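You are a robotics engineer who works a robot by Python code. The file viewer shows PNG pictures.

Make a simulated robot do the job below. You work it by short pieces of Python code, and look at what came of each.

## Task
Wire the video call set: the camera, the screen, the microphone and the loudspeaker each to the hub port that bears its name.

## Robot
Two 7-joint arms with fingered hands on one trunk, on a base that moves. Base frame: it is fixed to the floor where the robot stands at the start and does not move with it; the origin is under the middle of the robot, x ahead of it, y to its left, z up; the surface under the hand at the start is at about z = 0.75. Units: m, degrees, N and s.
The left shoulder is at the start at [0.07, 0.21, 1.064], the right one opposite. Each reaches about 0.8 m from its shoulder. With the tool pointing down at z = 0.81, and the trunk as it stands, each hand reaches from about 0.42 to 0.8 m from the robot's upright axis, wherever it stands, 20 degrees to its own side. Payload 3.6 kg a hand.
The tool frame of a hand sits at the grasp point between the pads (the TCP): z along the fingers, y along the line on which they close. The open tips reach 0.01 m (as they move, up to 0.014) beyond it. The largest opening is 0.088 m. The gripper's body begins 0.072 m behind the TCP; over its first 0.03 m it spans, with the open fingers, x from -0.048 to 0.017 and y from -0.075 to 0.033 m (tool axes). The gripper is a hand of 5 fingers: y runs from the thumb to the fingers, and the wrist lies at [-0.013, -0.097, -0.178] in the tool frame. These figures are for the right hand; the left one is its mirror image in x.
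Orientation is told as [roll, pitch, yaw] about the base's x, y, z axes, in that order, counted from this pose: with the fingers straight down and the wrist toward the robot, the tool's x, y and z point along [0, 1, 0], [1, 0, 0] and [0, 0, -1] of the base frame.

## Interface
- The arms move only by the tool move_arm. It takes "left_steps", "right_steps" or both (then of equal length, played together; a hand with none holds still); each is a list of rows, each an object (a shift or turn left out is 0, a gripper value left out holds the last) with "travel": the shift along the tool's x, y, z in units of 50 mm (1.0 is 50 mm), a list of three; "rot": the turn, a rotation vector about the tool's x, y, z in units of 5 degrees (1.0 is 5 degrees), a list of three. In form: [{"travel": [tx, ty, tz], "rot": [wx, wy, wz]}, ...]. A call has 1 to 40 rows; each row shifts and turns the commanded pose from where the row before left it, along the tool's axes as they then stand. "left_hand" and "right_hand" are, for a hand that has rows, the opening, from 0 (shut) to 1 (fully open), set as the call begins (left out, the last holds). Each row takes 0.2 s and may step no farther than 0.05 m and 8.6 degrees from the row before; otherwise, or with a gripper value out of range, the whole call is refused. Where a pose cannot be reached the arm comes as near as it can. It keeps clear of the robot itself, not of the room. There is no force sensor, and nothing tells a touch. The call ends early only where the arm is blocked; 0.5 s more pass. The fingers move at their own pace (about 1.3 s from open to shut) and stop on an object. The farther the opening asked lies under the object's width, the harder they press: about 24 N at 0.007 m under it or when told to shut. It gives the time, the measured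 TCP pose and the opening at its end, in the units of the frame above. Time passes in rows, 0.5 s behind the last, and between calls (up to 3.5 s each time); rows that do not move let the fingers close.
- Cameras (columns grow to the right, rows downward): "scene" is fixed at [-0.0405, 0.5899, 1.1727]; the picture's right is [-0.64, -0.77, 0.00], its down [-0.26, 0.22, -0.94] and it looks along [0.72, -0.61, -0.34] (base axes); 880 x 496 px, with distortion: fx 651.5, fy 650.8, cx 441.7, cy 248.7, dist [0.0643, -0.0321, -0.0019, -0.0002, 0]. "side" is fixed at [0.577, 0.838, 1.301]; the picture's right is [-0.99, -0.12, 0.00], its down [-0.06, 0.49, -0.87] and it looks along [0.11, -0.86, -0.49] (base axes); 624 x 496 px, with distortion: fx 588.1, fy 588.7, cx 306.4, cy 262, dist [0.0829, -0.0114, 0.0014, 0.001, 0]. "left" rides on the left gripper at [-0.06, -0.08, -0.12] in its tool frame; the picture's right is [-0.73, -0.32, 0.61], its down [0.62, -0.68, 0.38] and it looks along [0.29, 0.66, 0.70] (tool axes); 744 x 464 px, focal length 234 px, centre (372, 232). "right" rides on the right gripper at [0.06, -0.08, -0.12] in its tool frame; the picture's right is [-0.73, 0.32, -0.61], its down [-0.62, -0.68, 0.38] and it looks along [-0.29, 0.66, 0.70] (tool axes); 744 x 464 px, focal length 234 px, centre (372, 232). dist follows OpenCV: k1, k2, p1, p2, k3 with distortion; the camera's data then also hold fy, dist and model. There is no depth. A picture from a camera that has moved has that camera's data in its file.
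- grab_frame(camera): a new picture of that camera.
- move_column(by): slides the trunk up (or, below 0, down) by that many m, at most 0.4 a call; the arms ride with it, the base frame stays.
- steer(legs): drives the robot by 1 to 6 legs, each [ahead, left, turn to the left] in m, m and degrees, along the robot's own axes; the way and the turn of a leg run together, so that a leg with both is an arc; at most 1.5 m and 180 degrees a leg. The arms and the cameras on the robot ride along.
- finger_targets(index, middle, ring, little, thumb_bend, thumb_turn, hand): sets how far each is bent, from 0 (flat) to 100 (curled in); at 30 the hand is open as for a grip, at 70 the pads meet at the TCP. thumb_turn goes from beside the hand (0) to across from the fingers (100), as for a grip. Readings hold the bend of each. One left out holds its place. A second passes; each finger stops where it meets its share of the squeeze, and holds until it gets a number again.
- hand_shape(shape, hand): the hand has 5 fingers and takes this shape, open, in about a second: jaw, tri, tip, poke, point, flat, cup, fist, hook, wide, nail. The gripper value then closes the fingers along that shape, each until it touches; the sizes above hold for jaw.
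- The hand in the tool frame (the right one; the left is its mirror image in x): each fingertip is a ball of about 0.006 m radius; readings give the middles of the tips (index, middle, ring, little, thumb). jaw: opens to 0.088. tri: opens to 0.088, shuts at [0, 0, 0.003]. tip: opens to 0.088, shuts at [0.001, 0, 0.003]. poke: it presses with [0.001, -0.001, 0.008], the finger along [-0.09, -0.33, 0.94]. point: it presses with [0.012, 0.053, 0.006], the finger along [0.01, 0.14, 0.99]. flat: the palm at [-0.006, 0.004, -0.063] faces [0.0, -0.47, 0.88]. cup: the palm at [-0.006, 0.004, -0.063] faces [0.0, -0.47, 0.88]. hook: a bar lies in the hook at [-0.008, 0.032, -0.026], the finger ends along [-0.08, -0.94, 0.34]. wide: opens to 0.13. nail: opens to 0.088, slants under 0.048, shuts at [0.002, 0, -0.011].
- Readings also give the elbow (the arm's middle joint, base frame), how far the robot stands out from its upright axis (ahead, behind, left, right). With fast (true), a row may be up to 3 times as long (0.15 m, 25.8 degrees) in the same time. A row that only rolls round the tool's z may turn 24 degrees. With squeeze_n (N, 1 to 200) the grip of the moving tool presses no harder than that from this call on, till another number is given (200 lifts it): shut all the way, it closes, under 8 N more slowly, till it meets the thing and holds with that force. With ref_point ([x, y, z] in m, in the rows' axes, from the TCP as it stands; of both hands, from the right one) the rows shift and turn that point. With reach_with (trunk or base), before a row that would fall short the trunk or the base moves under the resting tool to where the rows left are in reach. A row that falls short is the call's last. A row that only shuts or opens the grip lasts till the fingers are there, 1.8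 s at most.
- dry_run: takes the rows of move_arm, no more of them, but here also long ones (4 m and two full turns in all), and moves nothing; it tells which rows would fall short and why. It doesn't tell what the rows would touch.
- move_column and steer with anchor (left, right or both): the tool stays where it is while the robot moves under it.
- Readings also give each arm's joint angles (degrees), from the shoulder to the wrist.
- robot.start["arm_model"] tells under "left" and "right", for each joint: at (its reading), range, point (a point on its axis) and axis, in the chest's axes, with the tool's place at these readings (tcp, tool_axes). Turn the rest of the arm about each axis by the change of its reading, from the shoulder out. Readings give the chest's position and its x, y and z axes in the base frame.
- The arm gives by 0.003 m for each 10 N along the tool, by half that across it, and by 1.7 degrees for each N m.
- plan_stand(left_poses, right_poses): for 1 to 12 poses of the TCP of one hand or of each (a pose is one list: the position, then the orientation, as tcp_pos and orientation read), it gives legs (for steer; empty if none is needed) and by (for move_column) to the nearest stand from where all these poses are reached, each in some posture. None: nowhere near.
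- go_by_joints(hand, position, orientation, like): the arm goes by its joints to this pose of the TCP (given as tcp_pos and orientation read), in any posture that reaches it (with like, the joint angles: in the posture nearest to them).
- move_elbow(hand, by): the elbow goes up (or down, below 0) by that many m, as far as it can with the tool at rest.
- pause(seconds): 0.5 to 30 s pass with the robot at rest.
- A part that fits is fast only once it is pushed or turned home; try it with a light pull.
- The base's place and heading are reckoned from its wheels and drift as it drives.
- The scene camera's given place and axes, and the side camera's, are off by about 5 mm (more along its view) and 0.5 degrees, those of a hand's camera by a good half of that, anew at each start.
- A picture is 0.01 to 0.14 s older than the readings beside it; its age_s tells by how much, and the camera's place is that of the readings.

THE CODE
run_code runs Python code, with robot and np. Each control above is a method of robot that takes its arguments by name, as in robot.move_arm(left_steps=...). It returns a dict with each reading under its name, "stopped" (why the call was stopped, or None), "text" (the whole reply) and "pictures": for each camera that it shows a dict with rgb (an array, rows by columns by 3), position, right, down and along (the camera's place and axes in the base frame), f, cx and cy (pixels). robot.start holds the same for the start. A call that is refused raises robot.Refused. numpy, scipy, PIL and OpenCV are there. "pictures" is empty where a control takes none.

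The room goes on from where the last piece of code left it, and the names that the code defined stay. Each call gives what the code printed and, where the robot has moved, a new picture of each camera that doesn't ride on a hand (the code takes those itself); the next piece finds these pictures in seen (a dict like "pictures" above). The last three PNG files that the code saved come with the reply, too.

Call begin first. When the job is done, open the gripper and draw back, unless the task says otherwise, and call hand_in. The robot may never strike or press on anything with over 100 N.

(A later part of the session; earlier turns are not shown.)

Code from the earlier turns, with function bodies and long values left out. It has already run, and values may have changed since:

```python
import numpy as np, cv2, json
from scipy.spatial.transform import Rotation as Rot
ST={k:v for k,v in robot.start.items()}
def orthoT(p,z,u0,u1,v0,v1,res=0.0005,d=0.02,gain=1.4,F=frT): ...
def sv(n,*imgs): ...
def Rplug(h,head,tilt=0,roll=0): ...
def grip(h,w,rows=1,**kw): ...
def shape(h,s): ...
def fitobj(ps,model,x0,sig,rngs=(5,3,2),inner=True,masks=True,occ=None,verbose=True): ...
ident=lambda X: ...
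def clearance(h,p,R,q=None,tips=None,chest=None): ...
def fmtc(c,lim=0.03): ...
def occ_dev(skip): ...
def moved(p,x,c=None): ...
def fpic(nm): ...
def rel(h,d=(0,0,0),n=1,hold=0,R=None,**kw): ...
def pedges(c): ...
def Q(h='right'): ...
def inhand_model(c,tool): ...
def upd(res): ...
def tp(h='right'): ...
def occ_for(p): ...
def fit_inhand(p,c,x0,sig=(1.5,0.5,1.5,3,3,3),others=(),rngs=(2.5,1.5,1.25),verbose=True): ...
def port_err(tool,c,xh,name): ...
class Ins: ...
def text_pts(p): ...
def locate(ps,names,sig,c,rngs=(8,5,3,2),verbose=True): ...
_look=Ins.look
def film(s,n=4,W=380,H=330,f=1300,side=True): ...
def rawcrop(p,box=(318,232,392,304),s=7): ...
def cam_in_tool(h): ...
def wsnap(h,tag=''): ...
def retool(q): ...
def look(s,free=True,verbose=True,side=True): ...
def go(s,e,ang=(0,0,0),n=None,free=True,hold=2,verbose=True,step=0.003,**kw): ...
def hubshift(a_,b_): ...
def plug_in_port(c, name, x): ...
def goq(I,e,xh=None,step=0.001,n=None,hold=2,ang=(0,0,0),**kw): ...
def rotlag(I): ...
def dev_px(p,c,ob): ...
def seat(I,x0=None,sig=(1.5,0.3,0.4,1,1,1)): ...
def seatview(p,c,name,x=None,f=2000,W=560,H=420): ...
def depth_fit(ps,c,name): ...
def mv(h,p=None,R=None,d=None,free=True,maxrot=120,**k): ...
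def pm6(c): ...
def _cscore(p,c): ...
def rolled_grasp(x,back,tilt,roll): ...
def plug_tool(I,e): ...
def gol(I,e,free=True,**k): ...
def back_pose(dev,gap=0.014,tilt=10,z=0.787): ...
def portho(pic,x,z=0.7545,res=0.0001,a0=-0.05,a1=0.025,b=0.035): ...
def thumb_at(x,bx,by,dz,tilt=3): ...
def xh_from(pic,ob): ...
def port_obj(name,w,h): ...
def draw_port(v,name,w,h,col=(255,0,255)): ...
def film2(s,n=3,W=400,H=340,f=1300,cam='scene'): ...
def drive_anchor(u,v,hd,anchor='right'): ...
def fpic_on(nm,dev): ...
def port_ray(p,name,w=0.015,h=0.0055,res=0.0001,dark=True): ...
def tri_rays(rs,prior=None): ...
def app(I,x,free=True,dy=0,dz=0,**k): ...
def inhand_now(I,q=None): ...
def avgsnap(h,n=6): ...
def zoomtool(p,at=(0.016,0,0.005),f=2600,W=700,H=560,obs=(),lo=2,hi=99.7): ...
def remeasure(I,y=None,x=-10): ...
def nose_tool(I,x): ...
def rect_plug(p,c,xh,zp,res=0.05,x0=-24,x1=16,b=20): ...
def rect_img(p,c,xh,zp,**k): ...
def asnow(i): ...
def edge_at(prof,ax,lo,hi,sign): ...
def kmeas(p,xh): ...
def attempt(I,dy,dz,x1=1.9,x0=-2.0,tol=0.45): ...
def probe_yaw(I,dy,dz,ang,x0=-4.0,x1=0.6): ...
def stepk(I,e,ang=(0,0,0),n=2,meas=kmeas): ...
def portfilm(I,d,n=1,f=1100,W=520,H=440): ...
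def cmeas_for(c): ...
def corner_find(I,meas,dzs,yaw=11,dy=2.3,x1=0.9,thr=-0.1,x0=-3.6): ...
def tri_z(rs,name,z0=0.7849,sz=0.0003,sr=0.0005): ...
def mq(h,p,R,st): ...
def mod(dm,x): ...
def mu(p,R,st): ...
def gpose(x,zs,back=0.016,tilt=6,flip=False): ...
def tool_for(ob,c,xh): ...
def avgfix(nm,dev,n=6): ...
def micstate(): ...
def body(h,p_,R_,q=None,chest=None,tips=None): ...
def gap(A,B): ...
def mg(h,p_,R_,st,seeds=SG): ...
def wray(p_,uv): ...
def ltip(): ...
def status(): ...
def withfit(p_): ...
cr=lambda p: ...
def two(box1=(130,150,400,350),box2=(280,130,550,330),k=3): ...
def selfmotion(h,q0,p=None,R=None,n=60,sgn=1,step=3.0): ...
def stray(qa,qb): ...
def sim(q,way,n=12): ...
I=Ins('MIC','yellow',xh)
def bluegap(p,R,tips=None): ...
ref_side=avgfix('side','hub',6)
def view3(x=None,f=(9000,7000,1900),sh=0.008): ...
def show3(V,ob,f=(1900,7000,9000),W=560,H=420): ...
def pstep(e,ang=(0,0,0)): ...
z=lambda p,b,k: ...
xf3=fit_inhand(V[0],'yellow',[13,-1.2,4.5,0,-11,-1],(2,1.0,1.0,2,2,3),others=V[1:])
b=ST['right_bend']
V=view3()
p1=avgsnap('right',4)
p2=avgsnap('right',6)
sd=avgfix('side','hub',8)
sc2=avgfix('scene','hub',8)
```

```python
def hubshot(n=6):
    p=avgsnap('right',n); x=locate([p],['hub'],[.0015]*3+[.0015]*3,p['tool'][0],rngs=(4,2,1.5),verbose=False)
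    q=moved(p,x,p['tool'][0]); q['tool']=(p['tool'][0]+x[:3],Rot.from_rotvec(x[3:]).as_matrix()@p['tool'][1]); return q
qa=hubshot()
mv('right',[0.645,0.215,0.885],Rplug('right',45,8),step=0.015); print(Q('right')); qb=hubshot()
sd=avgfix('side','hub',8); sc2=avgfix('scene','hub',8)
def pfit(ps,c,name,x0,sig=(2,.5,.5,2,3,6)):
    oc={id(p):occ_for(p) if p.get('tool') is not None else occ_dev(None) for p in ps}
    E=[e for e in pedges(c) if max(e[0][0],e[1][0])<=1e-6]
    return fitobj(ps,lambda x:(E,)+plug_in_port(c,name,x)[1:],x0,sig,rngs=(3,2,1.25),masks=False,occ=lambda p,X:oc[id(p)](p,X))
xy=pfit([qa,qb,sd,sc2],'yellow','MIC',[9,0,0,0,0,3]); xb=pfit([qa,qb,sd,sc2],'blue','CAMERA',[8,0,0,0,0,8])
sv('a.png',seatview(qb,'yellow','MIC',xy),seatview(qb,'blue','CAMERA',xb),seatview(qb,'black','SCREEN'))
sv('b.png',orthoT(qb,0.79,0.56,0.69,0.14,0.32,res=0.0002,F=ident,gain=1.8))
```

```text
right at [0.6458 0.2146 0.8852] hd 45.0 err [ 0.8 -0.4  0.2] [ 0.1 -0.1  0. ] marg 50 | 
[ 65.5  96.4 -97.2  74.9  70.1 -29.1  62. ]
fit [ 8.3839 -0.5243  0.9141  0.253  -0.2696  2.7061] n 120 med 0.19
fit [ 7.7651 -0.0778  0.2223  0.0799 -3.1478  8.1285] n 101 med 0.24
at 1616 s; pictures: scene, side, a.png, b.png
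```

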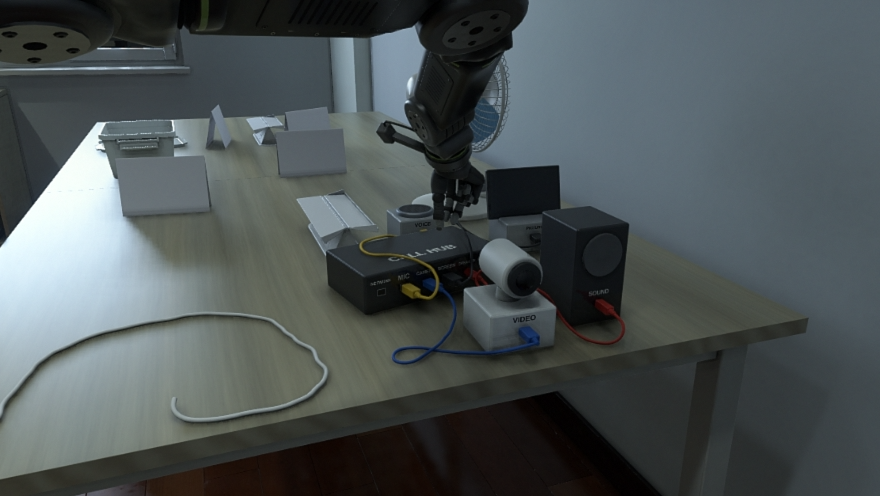

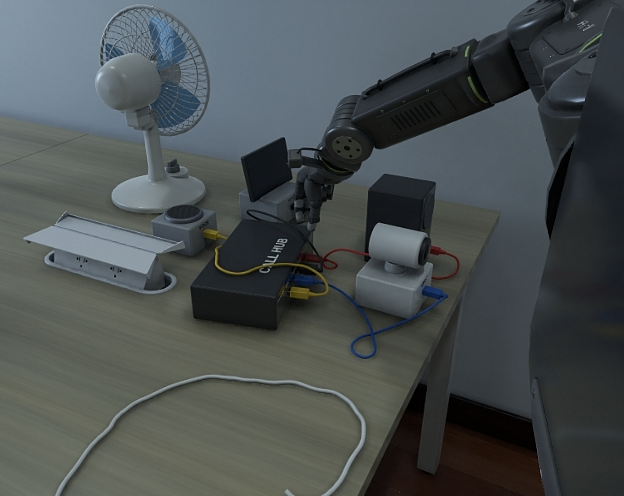

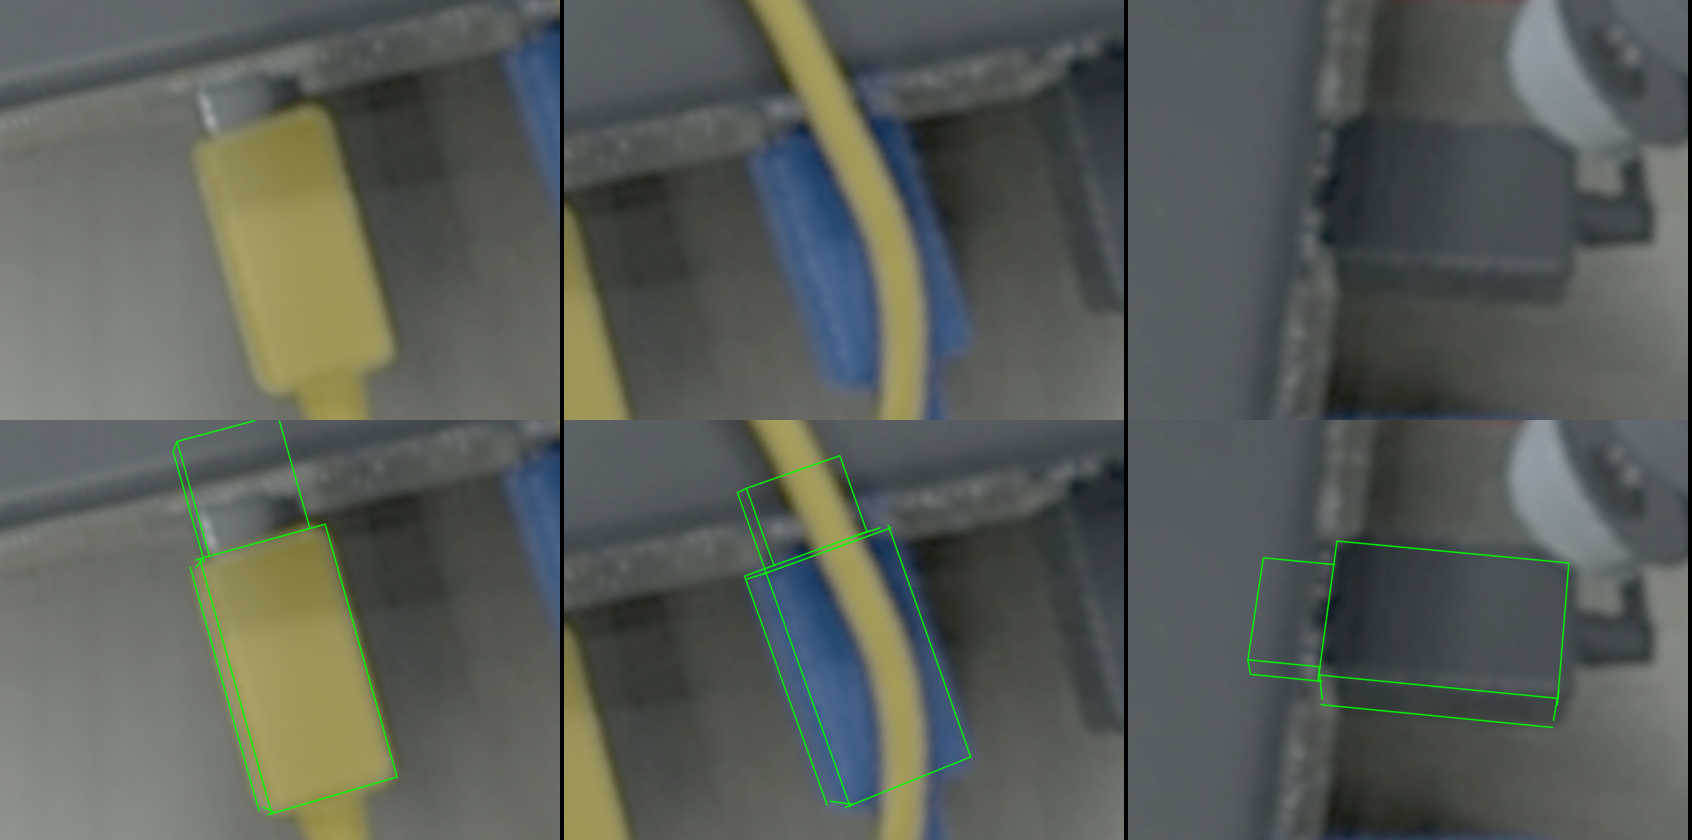

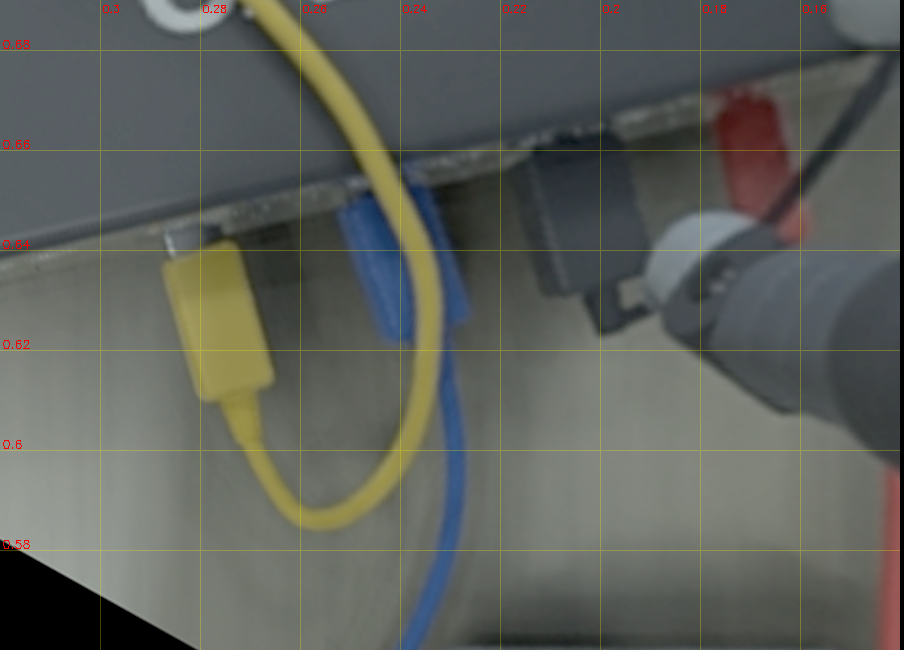

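```python
mv('right',[0.61,0.275,0.89],Rplug('right',15,8),step=0.015); print(Q('right'))
shape('right','tip')
grip('right',0.018,squeeze_n=10); p1=avgsnap('right',4); T18=np.array(ST['right_fingertips'])
sd1=fpic('side'); sc1=fpic('scene')
grip('right',0.006,squeeze_n=10); p2=avgsnap('right',4); T6=np.array(ST['right_fingertips'])
sv('a.png',z(p1,(300,170,480,340),4),z(p2,(300,170,480,340),4))
sv('b.png',z(sd1,(270,170,370,260),8),z(sc1,(375,170,475,260),8))
```

```text
right at [0.6115 0.2749 0.8878] hd 15.0 err [ 1.5 -0.1 -2.2] [-0.  -0.2  0. ] marg 20 | 
[ 66.1  98.2 -94.9  97.2  46.4 -60.8 113.8]
right width 0.0157 bend [61.0, 93.0, 95.0, 96.0, 64.0, 100.0] 
   tips mm [[0.7, 14.4, 3.2], [-6.8, -3.1, -38.5], [-20.3, -5.7, -47.4], [-29.6, -6.8, -52.0], [0.4, -15.6, 2.7]]
right width 0.0036 bend [67.0, 93.0, 95.0, 96.0, 68.0, 100.0] 
   tips mm [[1.2, 7.9, 3.7], [-7.8, -2.9, -39.9], [-20.3, -5.7, -47.4], [-31.4, -7.3, -52.2], [0.1, -8.9, 3.0]]
at 1623 s; pictures: scene, side, a.png, b.png
```

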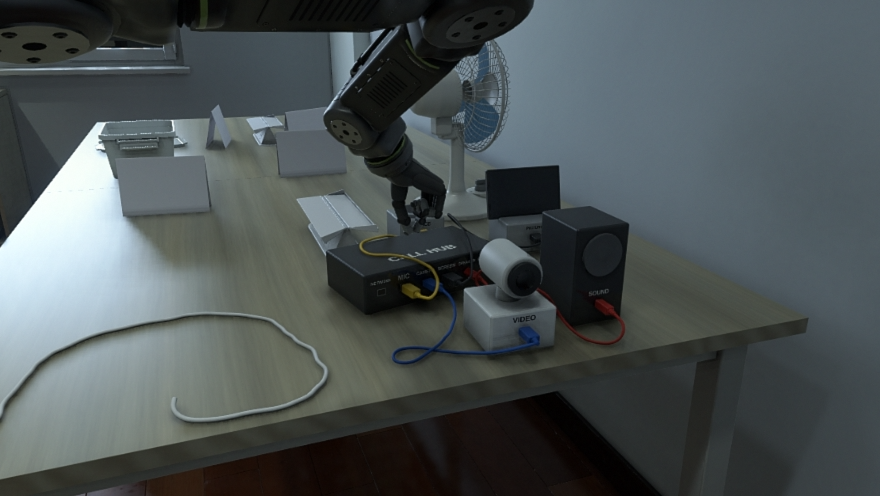

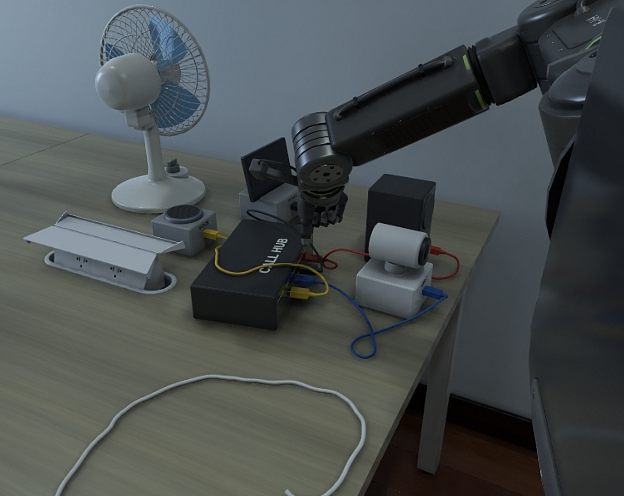

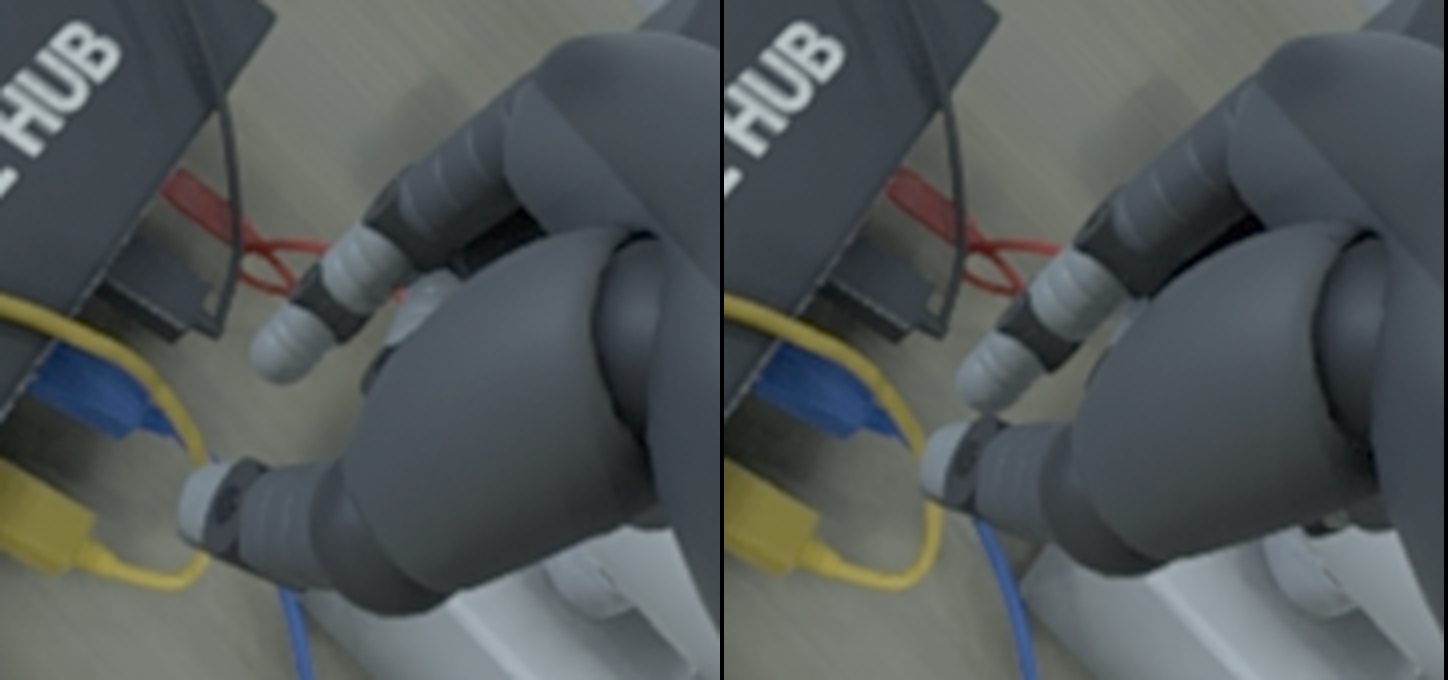

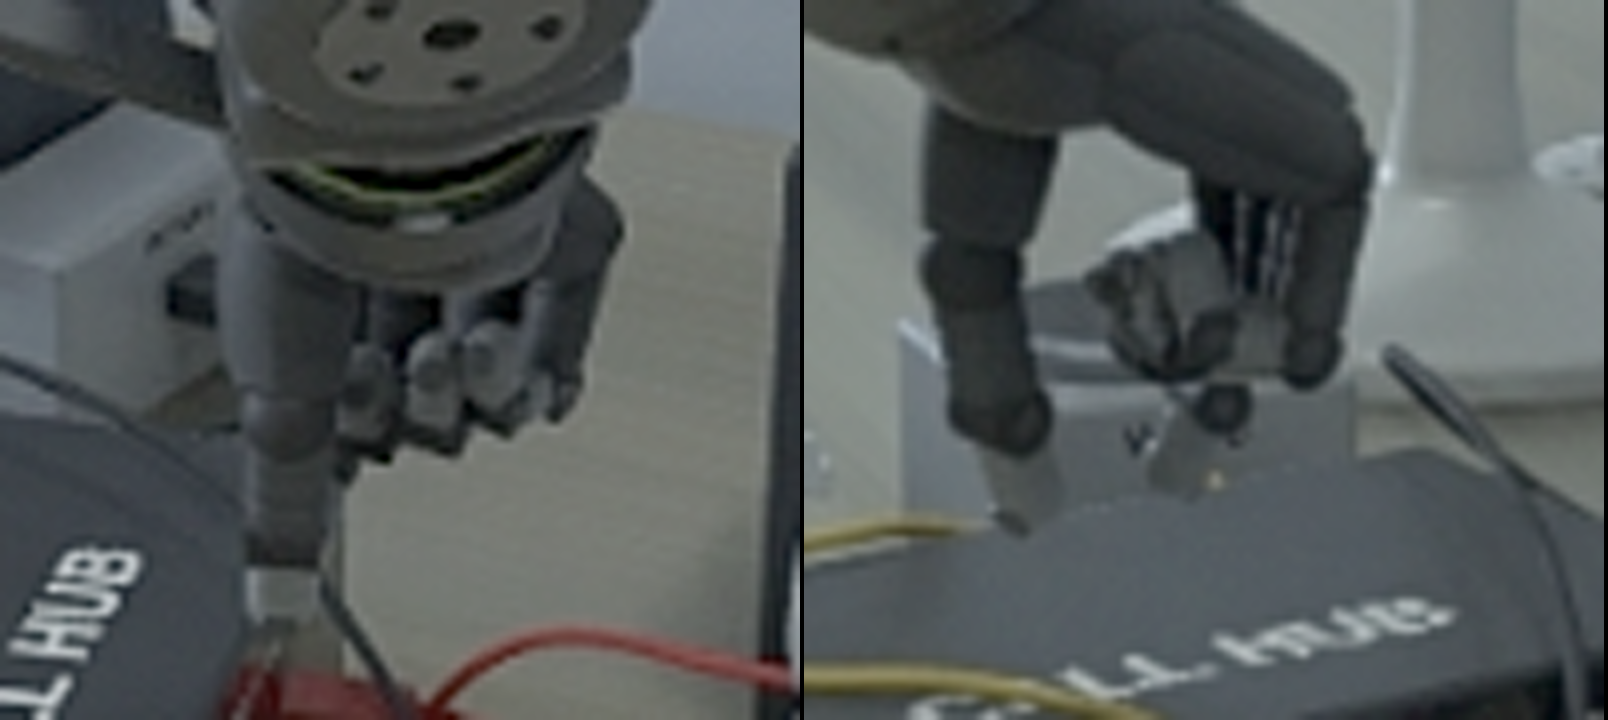

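```python
grip('right',0.018,squeeze_n=10)
Iy0=I
I=Ins('MIC','yellow',[39,-0.5,6.3,0,-5,0]); I.VR=[];I.hist=[];I.B=list(Iy0.B[-1:]); I.poff=np.zeros(3)
p_,R_=I.target([8.4,-1.8,0.8]); print(p_,fmtc(clearance('right',p_,R_,Q('right')),0.03),bluegap(p_,R_))
mv('right',p_+[0,0,0.04],R_,step=0.012,hold=2); I.B=[]; q=_look(I,True,True)
q=gol(I,[8.4,-1.8,20],step=0.004); I.B=I.B[-2:]
V=view3(); ob=plug_in_port('yellow','MIC',xy); print(xh_from(V[0],ob).round(1))
sv('b.png',z(V[1],(270,240,370,320),8),z(V[2],(385,250,485,330),8)); sv('c.png',z(V[0],(260,170,440,340),5))
```

```text
right width 0.0145 bend [61.0, 93.0, 95.0, 96.0, 64.0, 100.0] 
   tips mm [[0.4, 14.7, 4.5], [-7.8, -2.9, -39.9], [-20.3, -5.7, -47.4], [-31.4, -7.3, -52.2], [-0.7, -15.0, 3.1]]
[0.6016 0.2696 0.7875] cam-little 14, table-index 25, barrel-little 29 (np.float64(10.2), 'index')
right at [0.5996 0.2702 0.8284] hd 13.4 err [-2.   0.6  0.9] [-0.1 -0.1 -0. ] marg 25 | 
tip [ 8.8  -0.73 41.33] ang [ 0.1 -0.3  0.1] lag [0. 0. 0.] vis-read [ 1.9 -0.5  0.1] tips [[0.4, 14.7, 4.5], [-7.8, -2.9, -39.9], [-0.7, -15.0, 3.1]]
tip [ 8.4  -2.73 19.19] ang [ 0.1 -0.2  0.2] lag [-0.  -0.5 -0.5] vis-read [ 1.8 -0.3  0.2] tips [[0.4, 14.7, 4.5], [-7.8, -2.9, -39.9], [-0.7, -15.0, 3.1]]
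[37.3 -2.7 24.5  0.4 -5.  -2.5]
at 1628 s; pictures: scene, side, b.png, c.png
```

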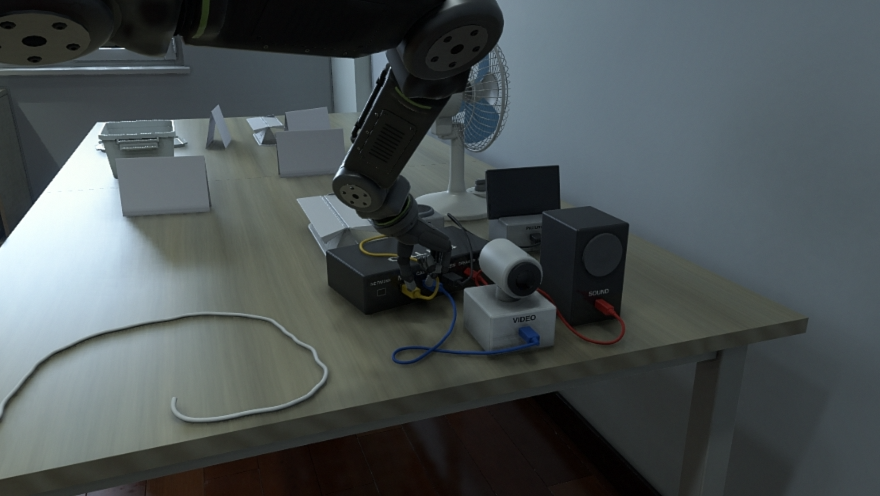

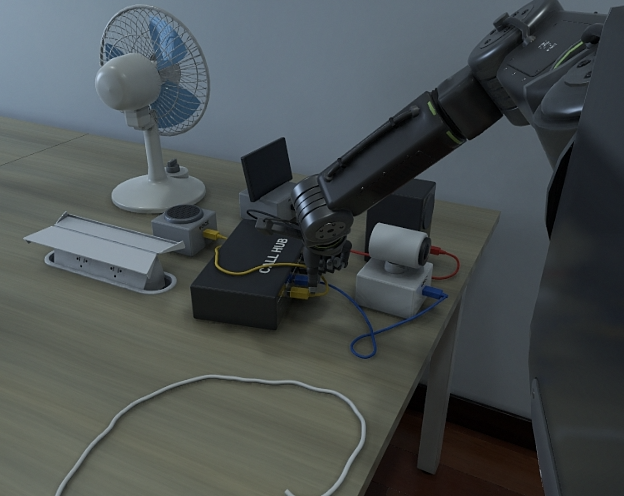

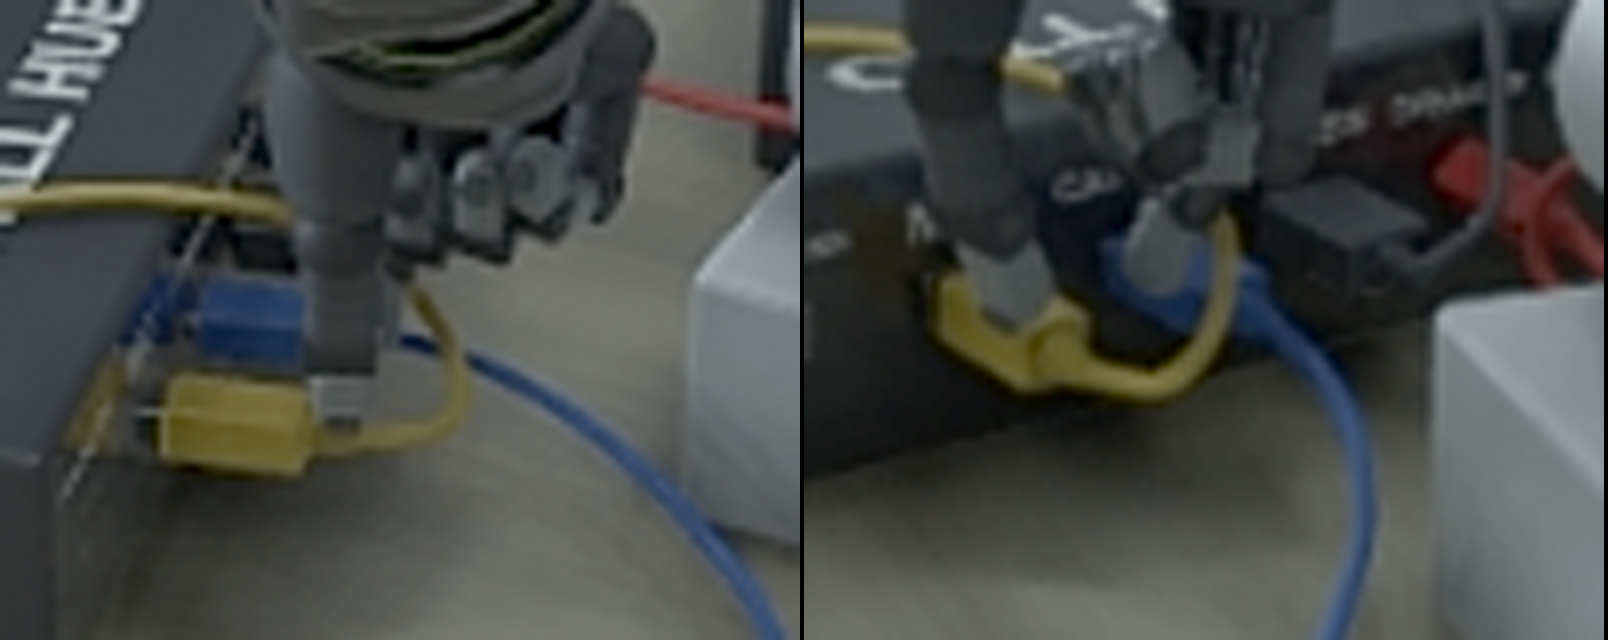

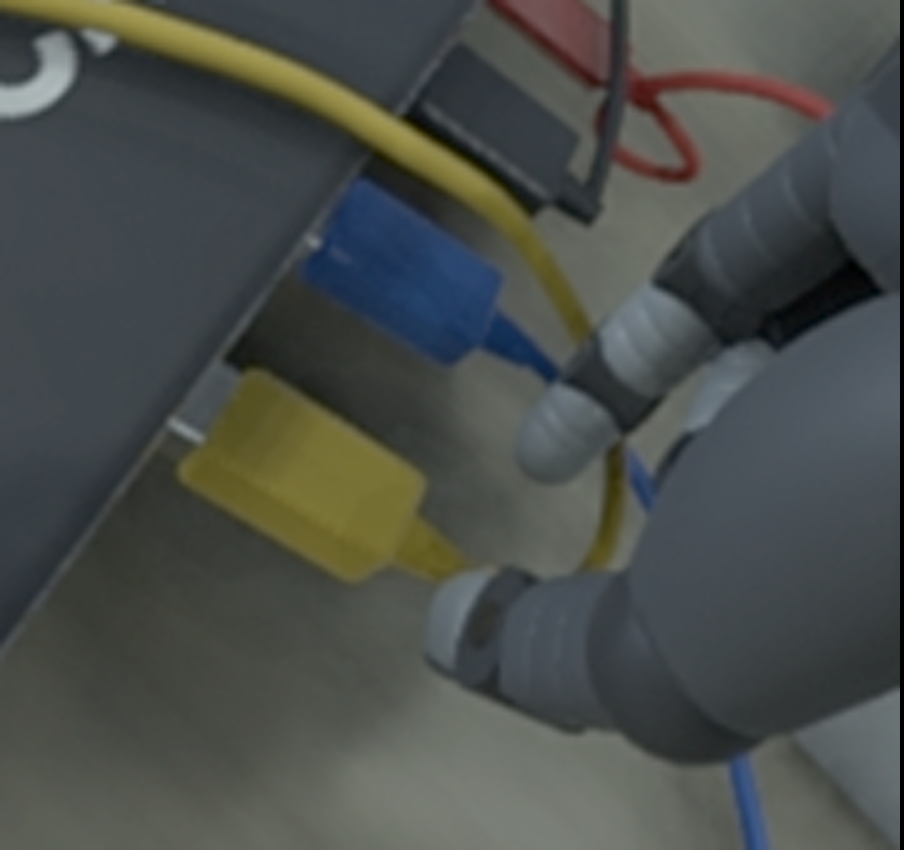

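```python
grip('right',0.013,squeeze_n=10)
q=gol(I,[8.2,-1.8,8],step=0.003); q=gol(I,[8.2,-1.8,0.8],step=0.003); I.B=I.B[-3:]
V=view3(); xy2=pfit(list(V),'yellow','MIC',xy); ob=plug_in_port('yellow','MIC',xy2); print(xh_from(V[0],ob).round(1))
sv('b.png',z(V[1],(270,240,370,320),8),z(V[2],(385,250,485,330),8)); sv('c.png',z(V[0],(260,170,440,340),5))
```

```text
right width 0.0116 bend [63.0, 93.0, 95.0, 96.0, 64.0, 100.0] 
   tips mm [[0.0, 12.5, 3.8], [-7.8, -2.9, -39.9], [-20.3, -5.7, -47.4], [-31.4, -7.3, -52.2], [-0.4, -13.7, 2.3]]
tip [ 7.91 -1.48  6.28] ang [ 0.4  0.2 -0.2] lag [-0.2  0.3 -1. ] vis-read [ 1.9  0.2 -0.6] tips [[-1.1, 11.8, 4.0], [-7.8, -2.9, -39.9], [-0.5, -13.4, 3.4]]
tip [ 7.62 -1.84  0.28] ang [ 0.4  0.1 -0.2] lag [-0.4  0.1 -0.3] vis-read [ 2.2  0.3 -1. ] tips [[-1.1, 11.8, 4.0], [-7.8, -2.9, -39.9], [-0.5, -13.4, 3.4]]
fit [ 8.6033 -0.2882  0.6704 -1.2944  3.2402  0.3437] n 106 med 0.24
[40.  -2.   6.  -1.6 -8.2 -0.6]
at 1631 s; pictures: scene, side, b.png, c.png
```

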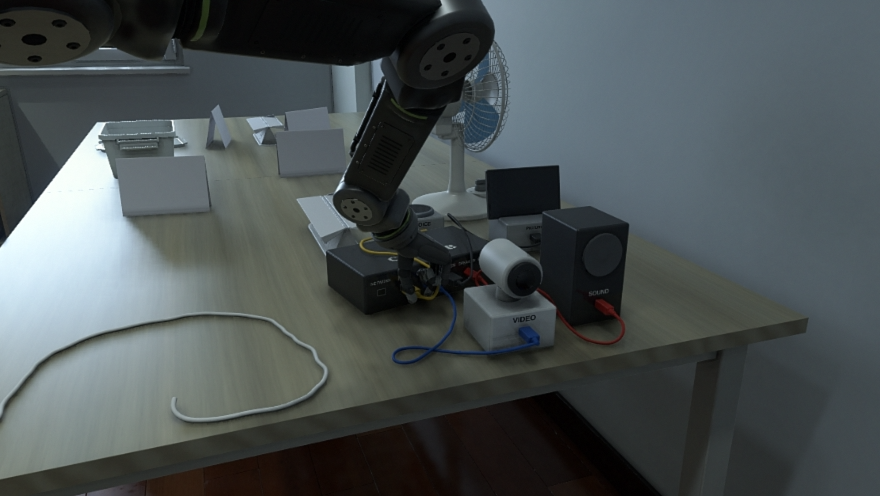

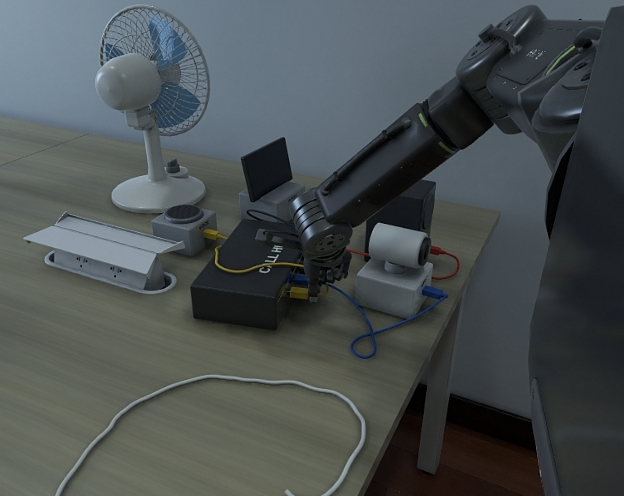

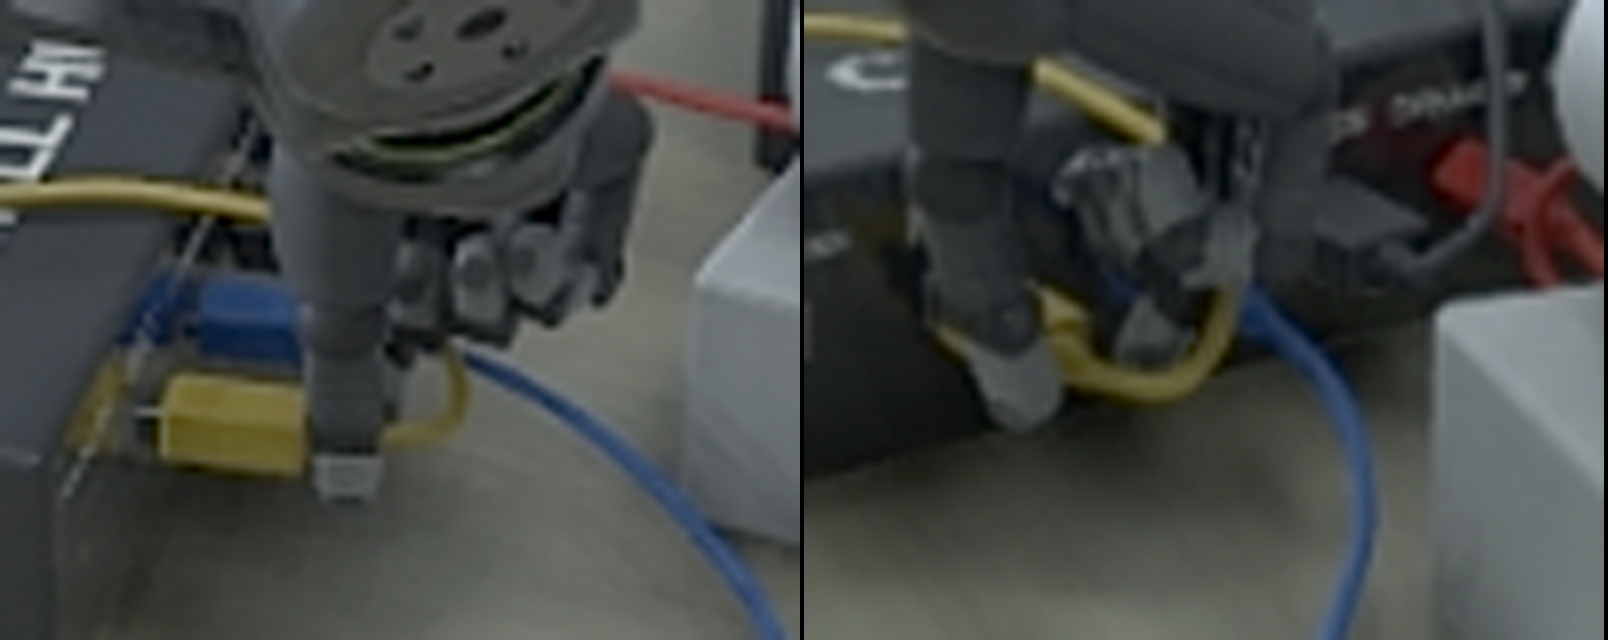

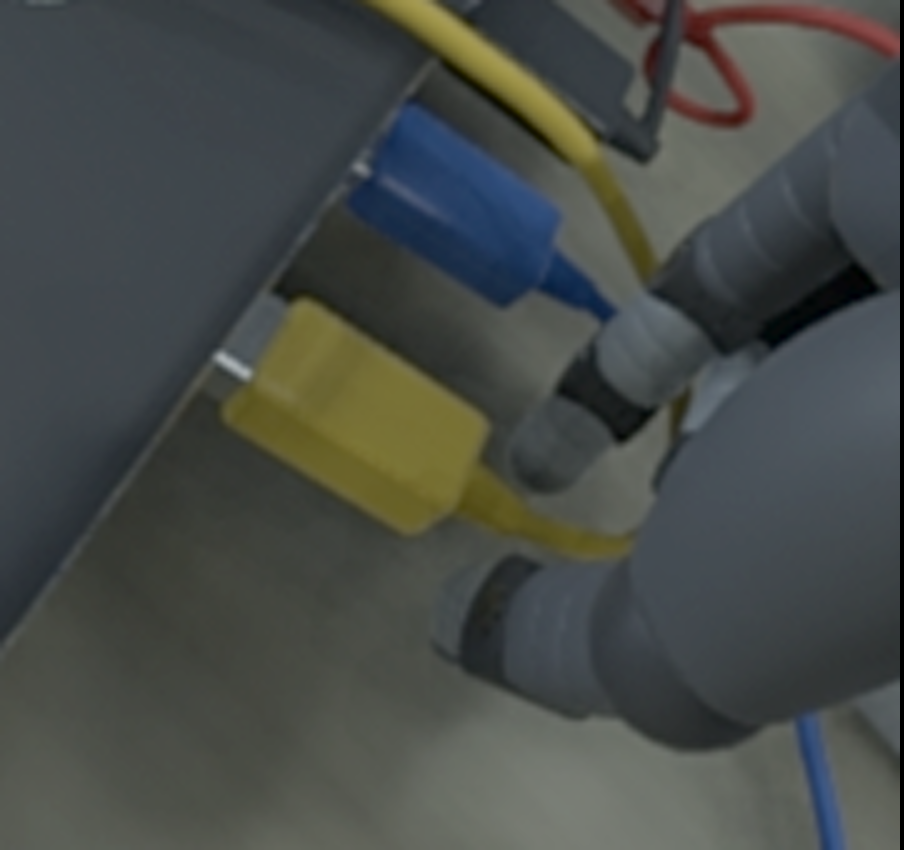

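```python
q=gol(I,[9.5,-0.9,0.8]); I.B=I.B[-3:]
grip('right',0.0,squeeze_n=8)
V=view3(); print(I.e,I.lag); xy2=pfit(list(V),'yellow','MIC',xy); ob=plug_in_port('yellow','MIC',xy2); print(xh_from(V[0],ob).round(1))
sv('b.png',z(V[1],(270,240,370,320),8),z(V[2],(385,250,485,330),8)); sv('c.png',z(V[0],(260,170,440,340),5))
```

```text
tip [ 9.77 -1.48  0.64] ang [-0.3  0.  -0.1] lag [ 0.2 -0.4 -0.1] vis-read [0.9 0.4 0.1] tips [[-1.1, 11.8, 4.0], [-7.8, -2.9, -39.9], [-0.5, -13.4, 3.4]]
right width 0.0 bend [67.0, 95.0, 97.0, 98.0, 70.0, 100.0] 
   tips mm [[3.1, 6.0, 3.5], [-6.6, -3.2, -43.3], [-21.3, -5.8, -48.7], [-29.6, -7.2, -54.4], [0.8, -7.6, 3.1]]
[ 9.6208 -3.7273 -0.4812] [ 0.1423 -2.7244 -0.947 ]
fit [ 8.8681 -1.3591  0.4521 -1.6007  1.2247  0.7587] n 104 med 0.19
[38.3 -2.8  5.3 -1.2 -6.1 -0.9]
at 1633 s; pictures: scene, side, b.png, c.png
```

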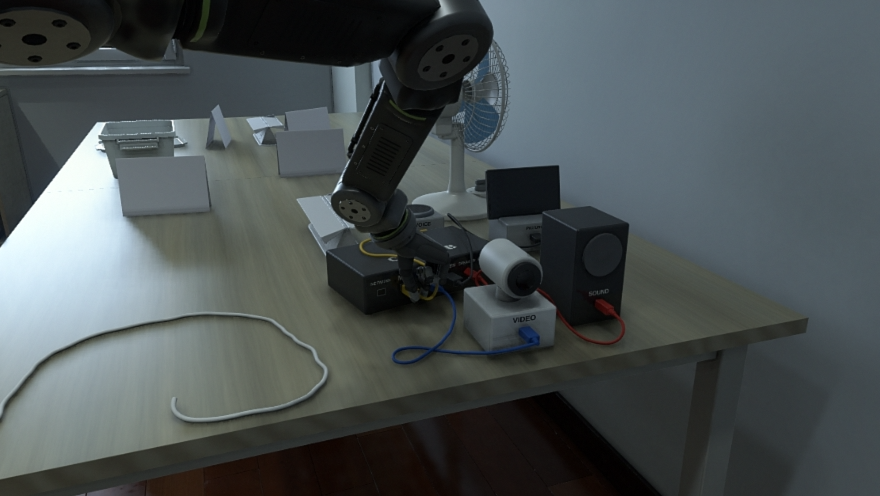

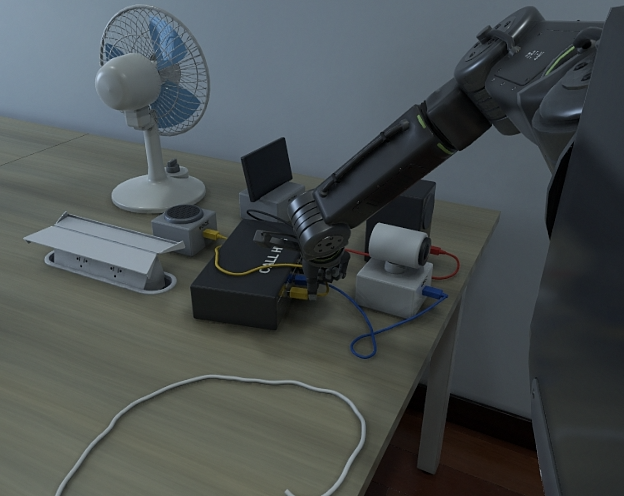

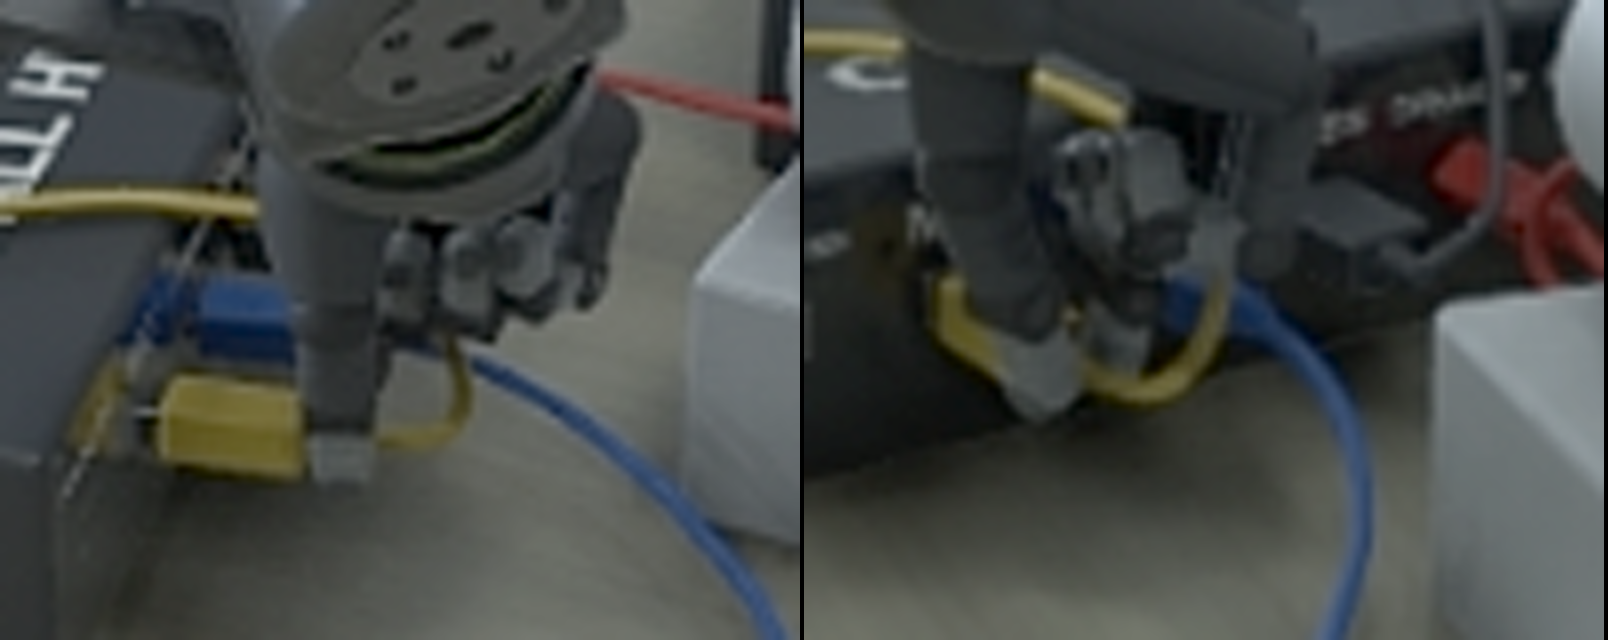

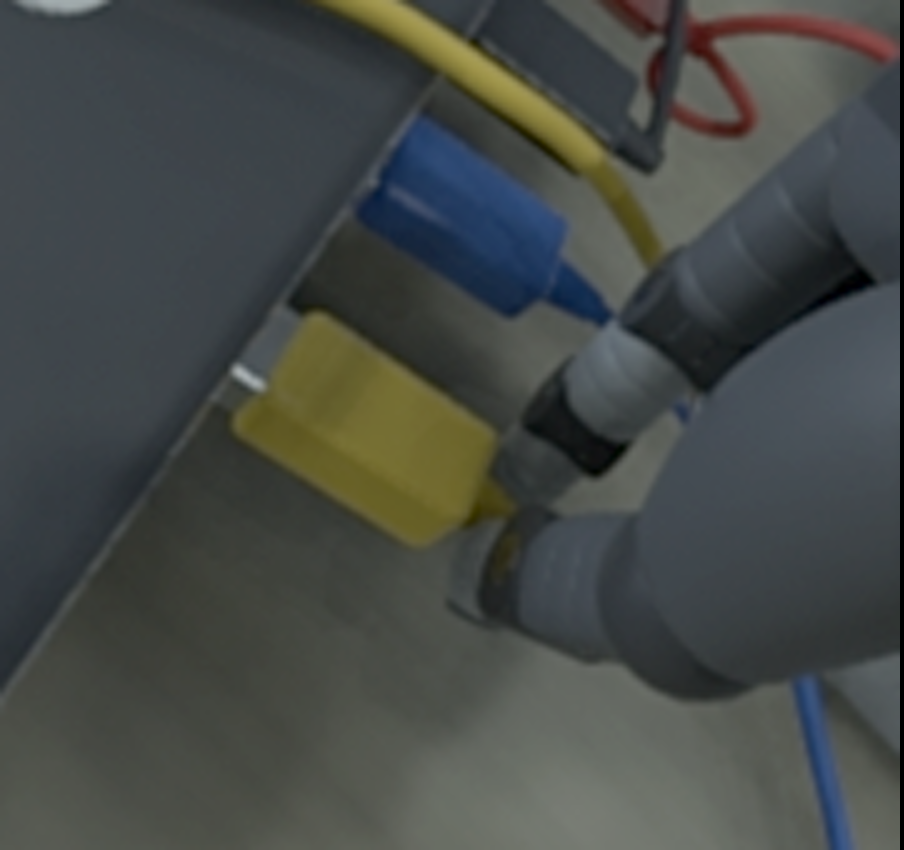

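```python
def push(e,x0,c=None,ang=(0,0,0)):
    global V
    goq(I,e,ang=ang,n=2); V=view3(); x=pfit_q(list(V),I.c,I.name,x0)
    print('cmd',e,'at',I.e.round(1),'lag',I.lag.round(1),'PLUG',x.round(1),'tips',tp()[0][0],tp()[0][2]); return x
def pfit_q(ps,c,name,x0,sig=(2,.4,.4,1.5,2,4)):
    oc={id(p):occ_for(p) if p.get('tool') is not None else occ_dev(None) for p in ps}
    E=[e for e in pedges(c) if max(e[0][0],e[1][0])<=1e-6]
    x0=np.array(x0,float); x0[1:4]=[-0.4,0.5,0]; x0[4]*=0.5
    return fitobj(ps,lambda x:(E,)+plug_in_port(c,name,x)[1:],x0,sig,rngs=(3,2,1.25),masks=False,occ=lambda p,X:oc[id(p)](p,X),verbose=False)
films=[]
for xx in (11,12.5,14):
    xy2=push([xx,-0.4,0.9],xy2); films.append(np.vstack([z(V[0],(290,210,410,310),4),z(V[1],(280,270,340,310),8)]))
    if I.lag[0]<-4: break
sv('a.png',*films)
```

```text
cmd [11, -0.4, 0.9] at [ 9.  -1.   0.7] lag [-2.  -0.3 -0. ] PLUG [ 8.3 -0.   0.6 -1.3  2.9 -1.6] tips [4.3, 5.9, 4.3] [0.8, -7.6, 3.1]
cmd [12.5, -0.4, 0.9] at [10.2 -3.9 -0.3] lag [-2.3 -3.3 -0.9] PLUG [ 8.7 -1.5  0.4 -2.   2.3  0.9] tips [3.2, 7.1, 3.7] [0.2, -6.6, 2.6]
cmd [14, -0.4, 0.9] at [10.8 -2.9  0. ] lag [-3.2 -2.1 -0.7] PLUG [ 8.7 -0.4  0.5 -1.6  1.6  1.5] tips [3.2, 7.1, 3.7] [-0.7, -6.6, 3.2]
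at 1636 s; pictures: scene, side, a.png
```

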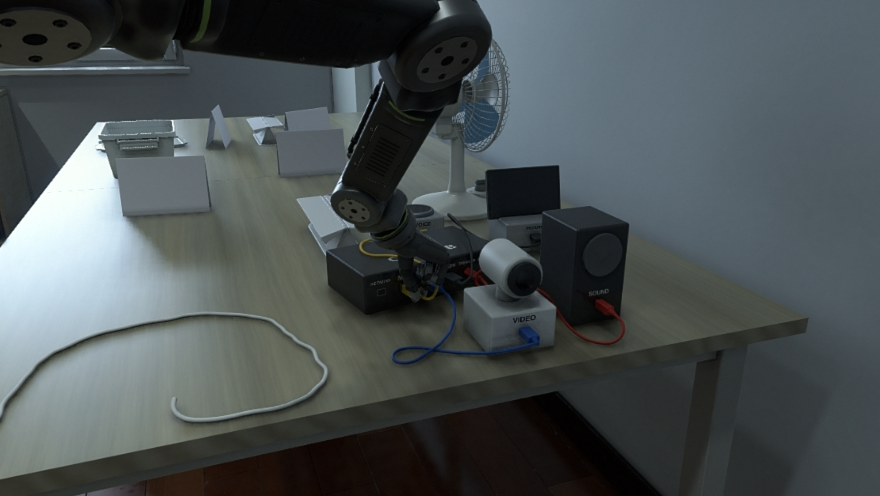

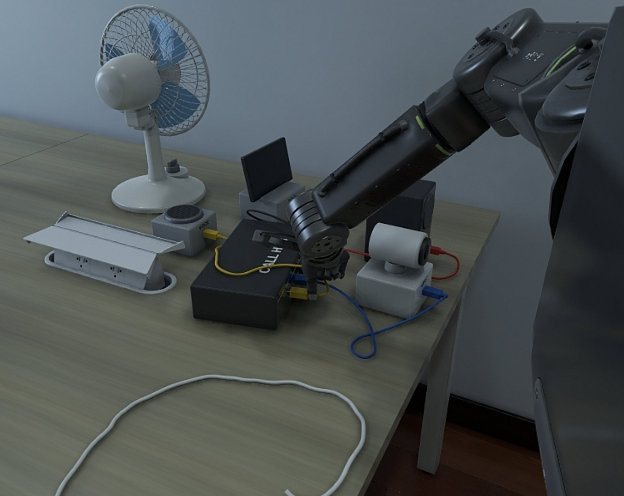

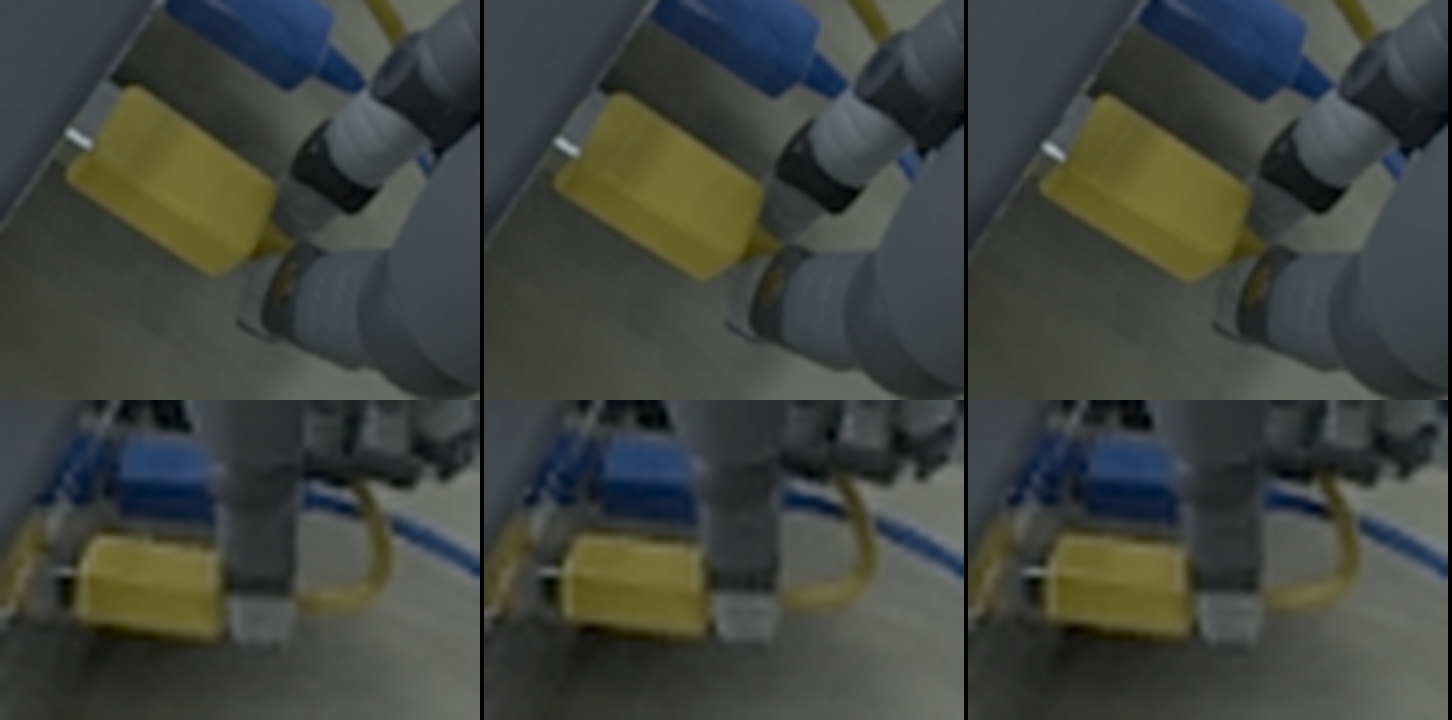

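```python
films=[]
for xx in (15.3,16.6,17.9):
    xy2=push([xx,-0.2,0.9],xy2); films.append(np.vstack([z(V[0],(290,210,410,310),4),z(V[1],(280,270,340,310),8)]))
    if I.lag[0]<-5.2: break
print(hubshift(ref_side,V[1])[0])
sv('a.png',*films)
```

```text
cmd [15.3, -0.2, 0.9] at [12.4 -2.5 -0.4] lag [-2.9 -1.9 -1.1] PLUG [ 9.9 -0.3  0.6 -1.  -1.4  2.7] tips [3.2, 7.1, 3.7] [-0.7, -6.6, 3.2]
cmd [16.6, -0.2, 0.9] at [13.6 -2.6 -0.1] lag [-3.  -2.  -0.8] PLUG [11.1 -0.1  1.  -1.4 -0.9  2.6] tips [3.2, 7.1, 3.7] [-0.7, -6.6, 3.2]
cmd [17.9, -0.2, 0.9] at [14.9 -2.5  0.1] lag [-3.  -1.9 -0.5] PLUG [12.5 -0.3  0.9 -1.1  0.3  1.6] tips [3.2, 7.1, 3.7] [-0.7, -6.6, 3.2]
[-0.05  0.31]
at 1639 s; pictures: scene, side, a.png
```

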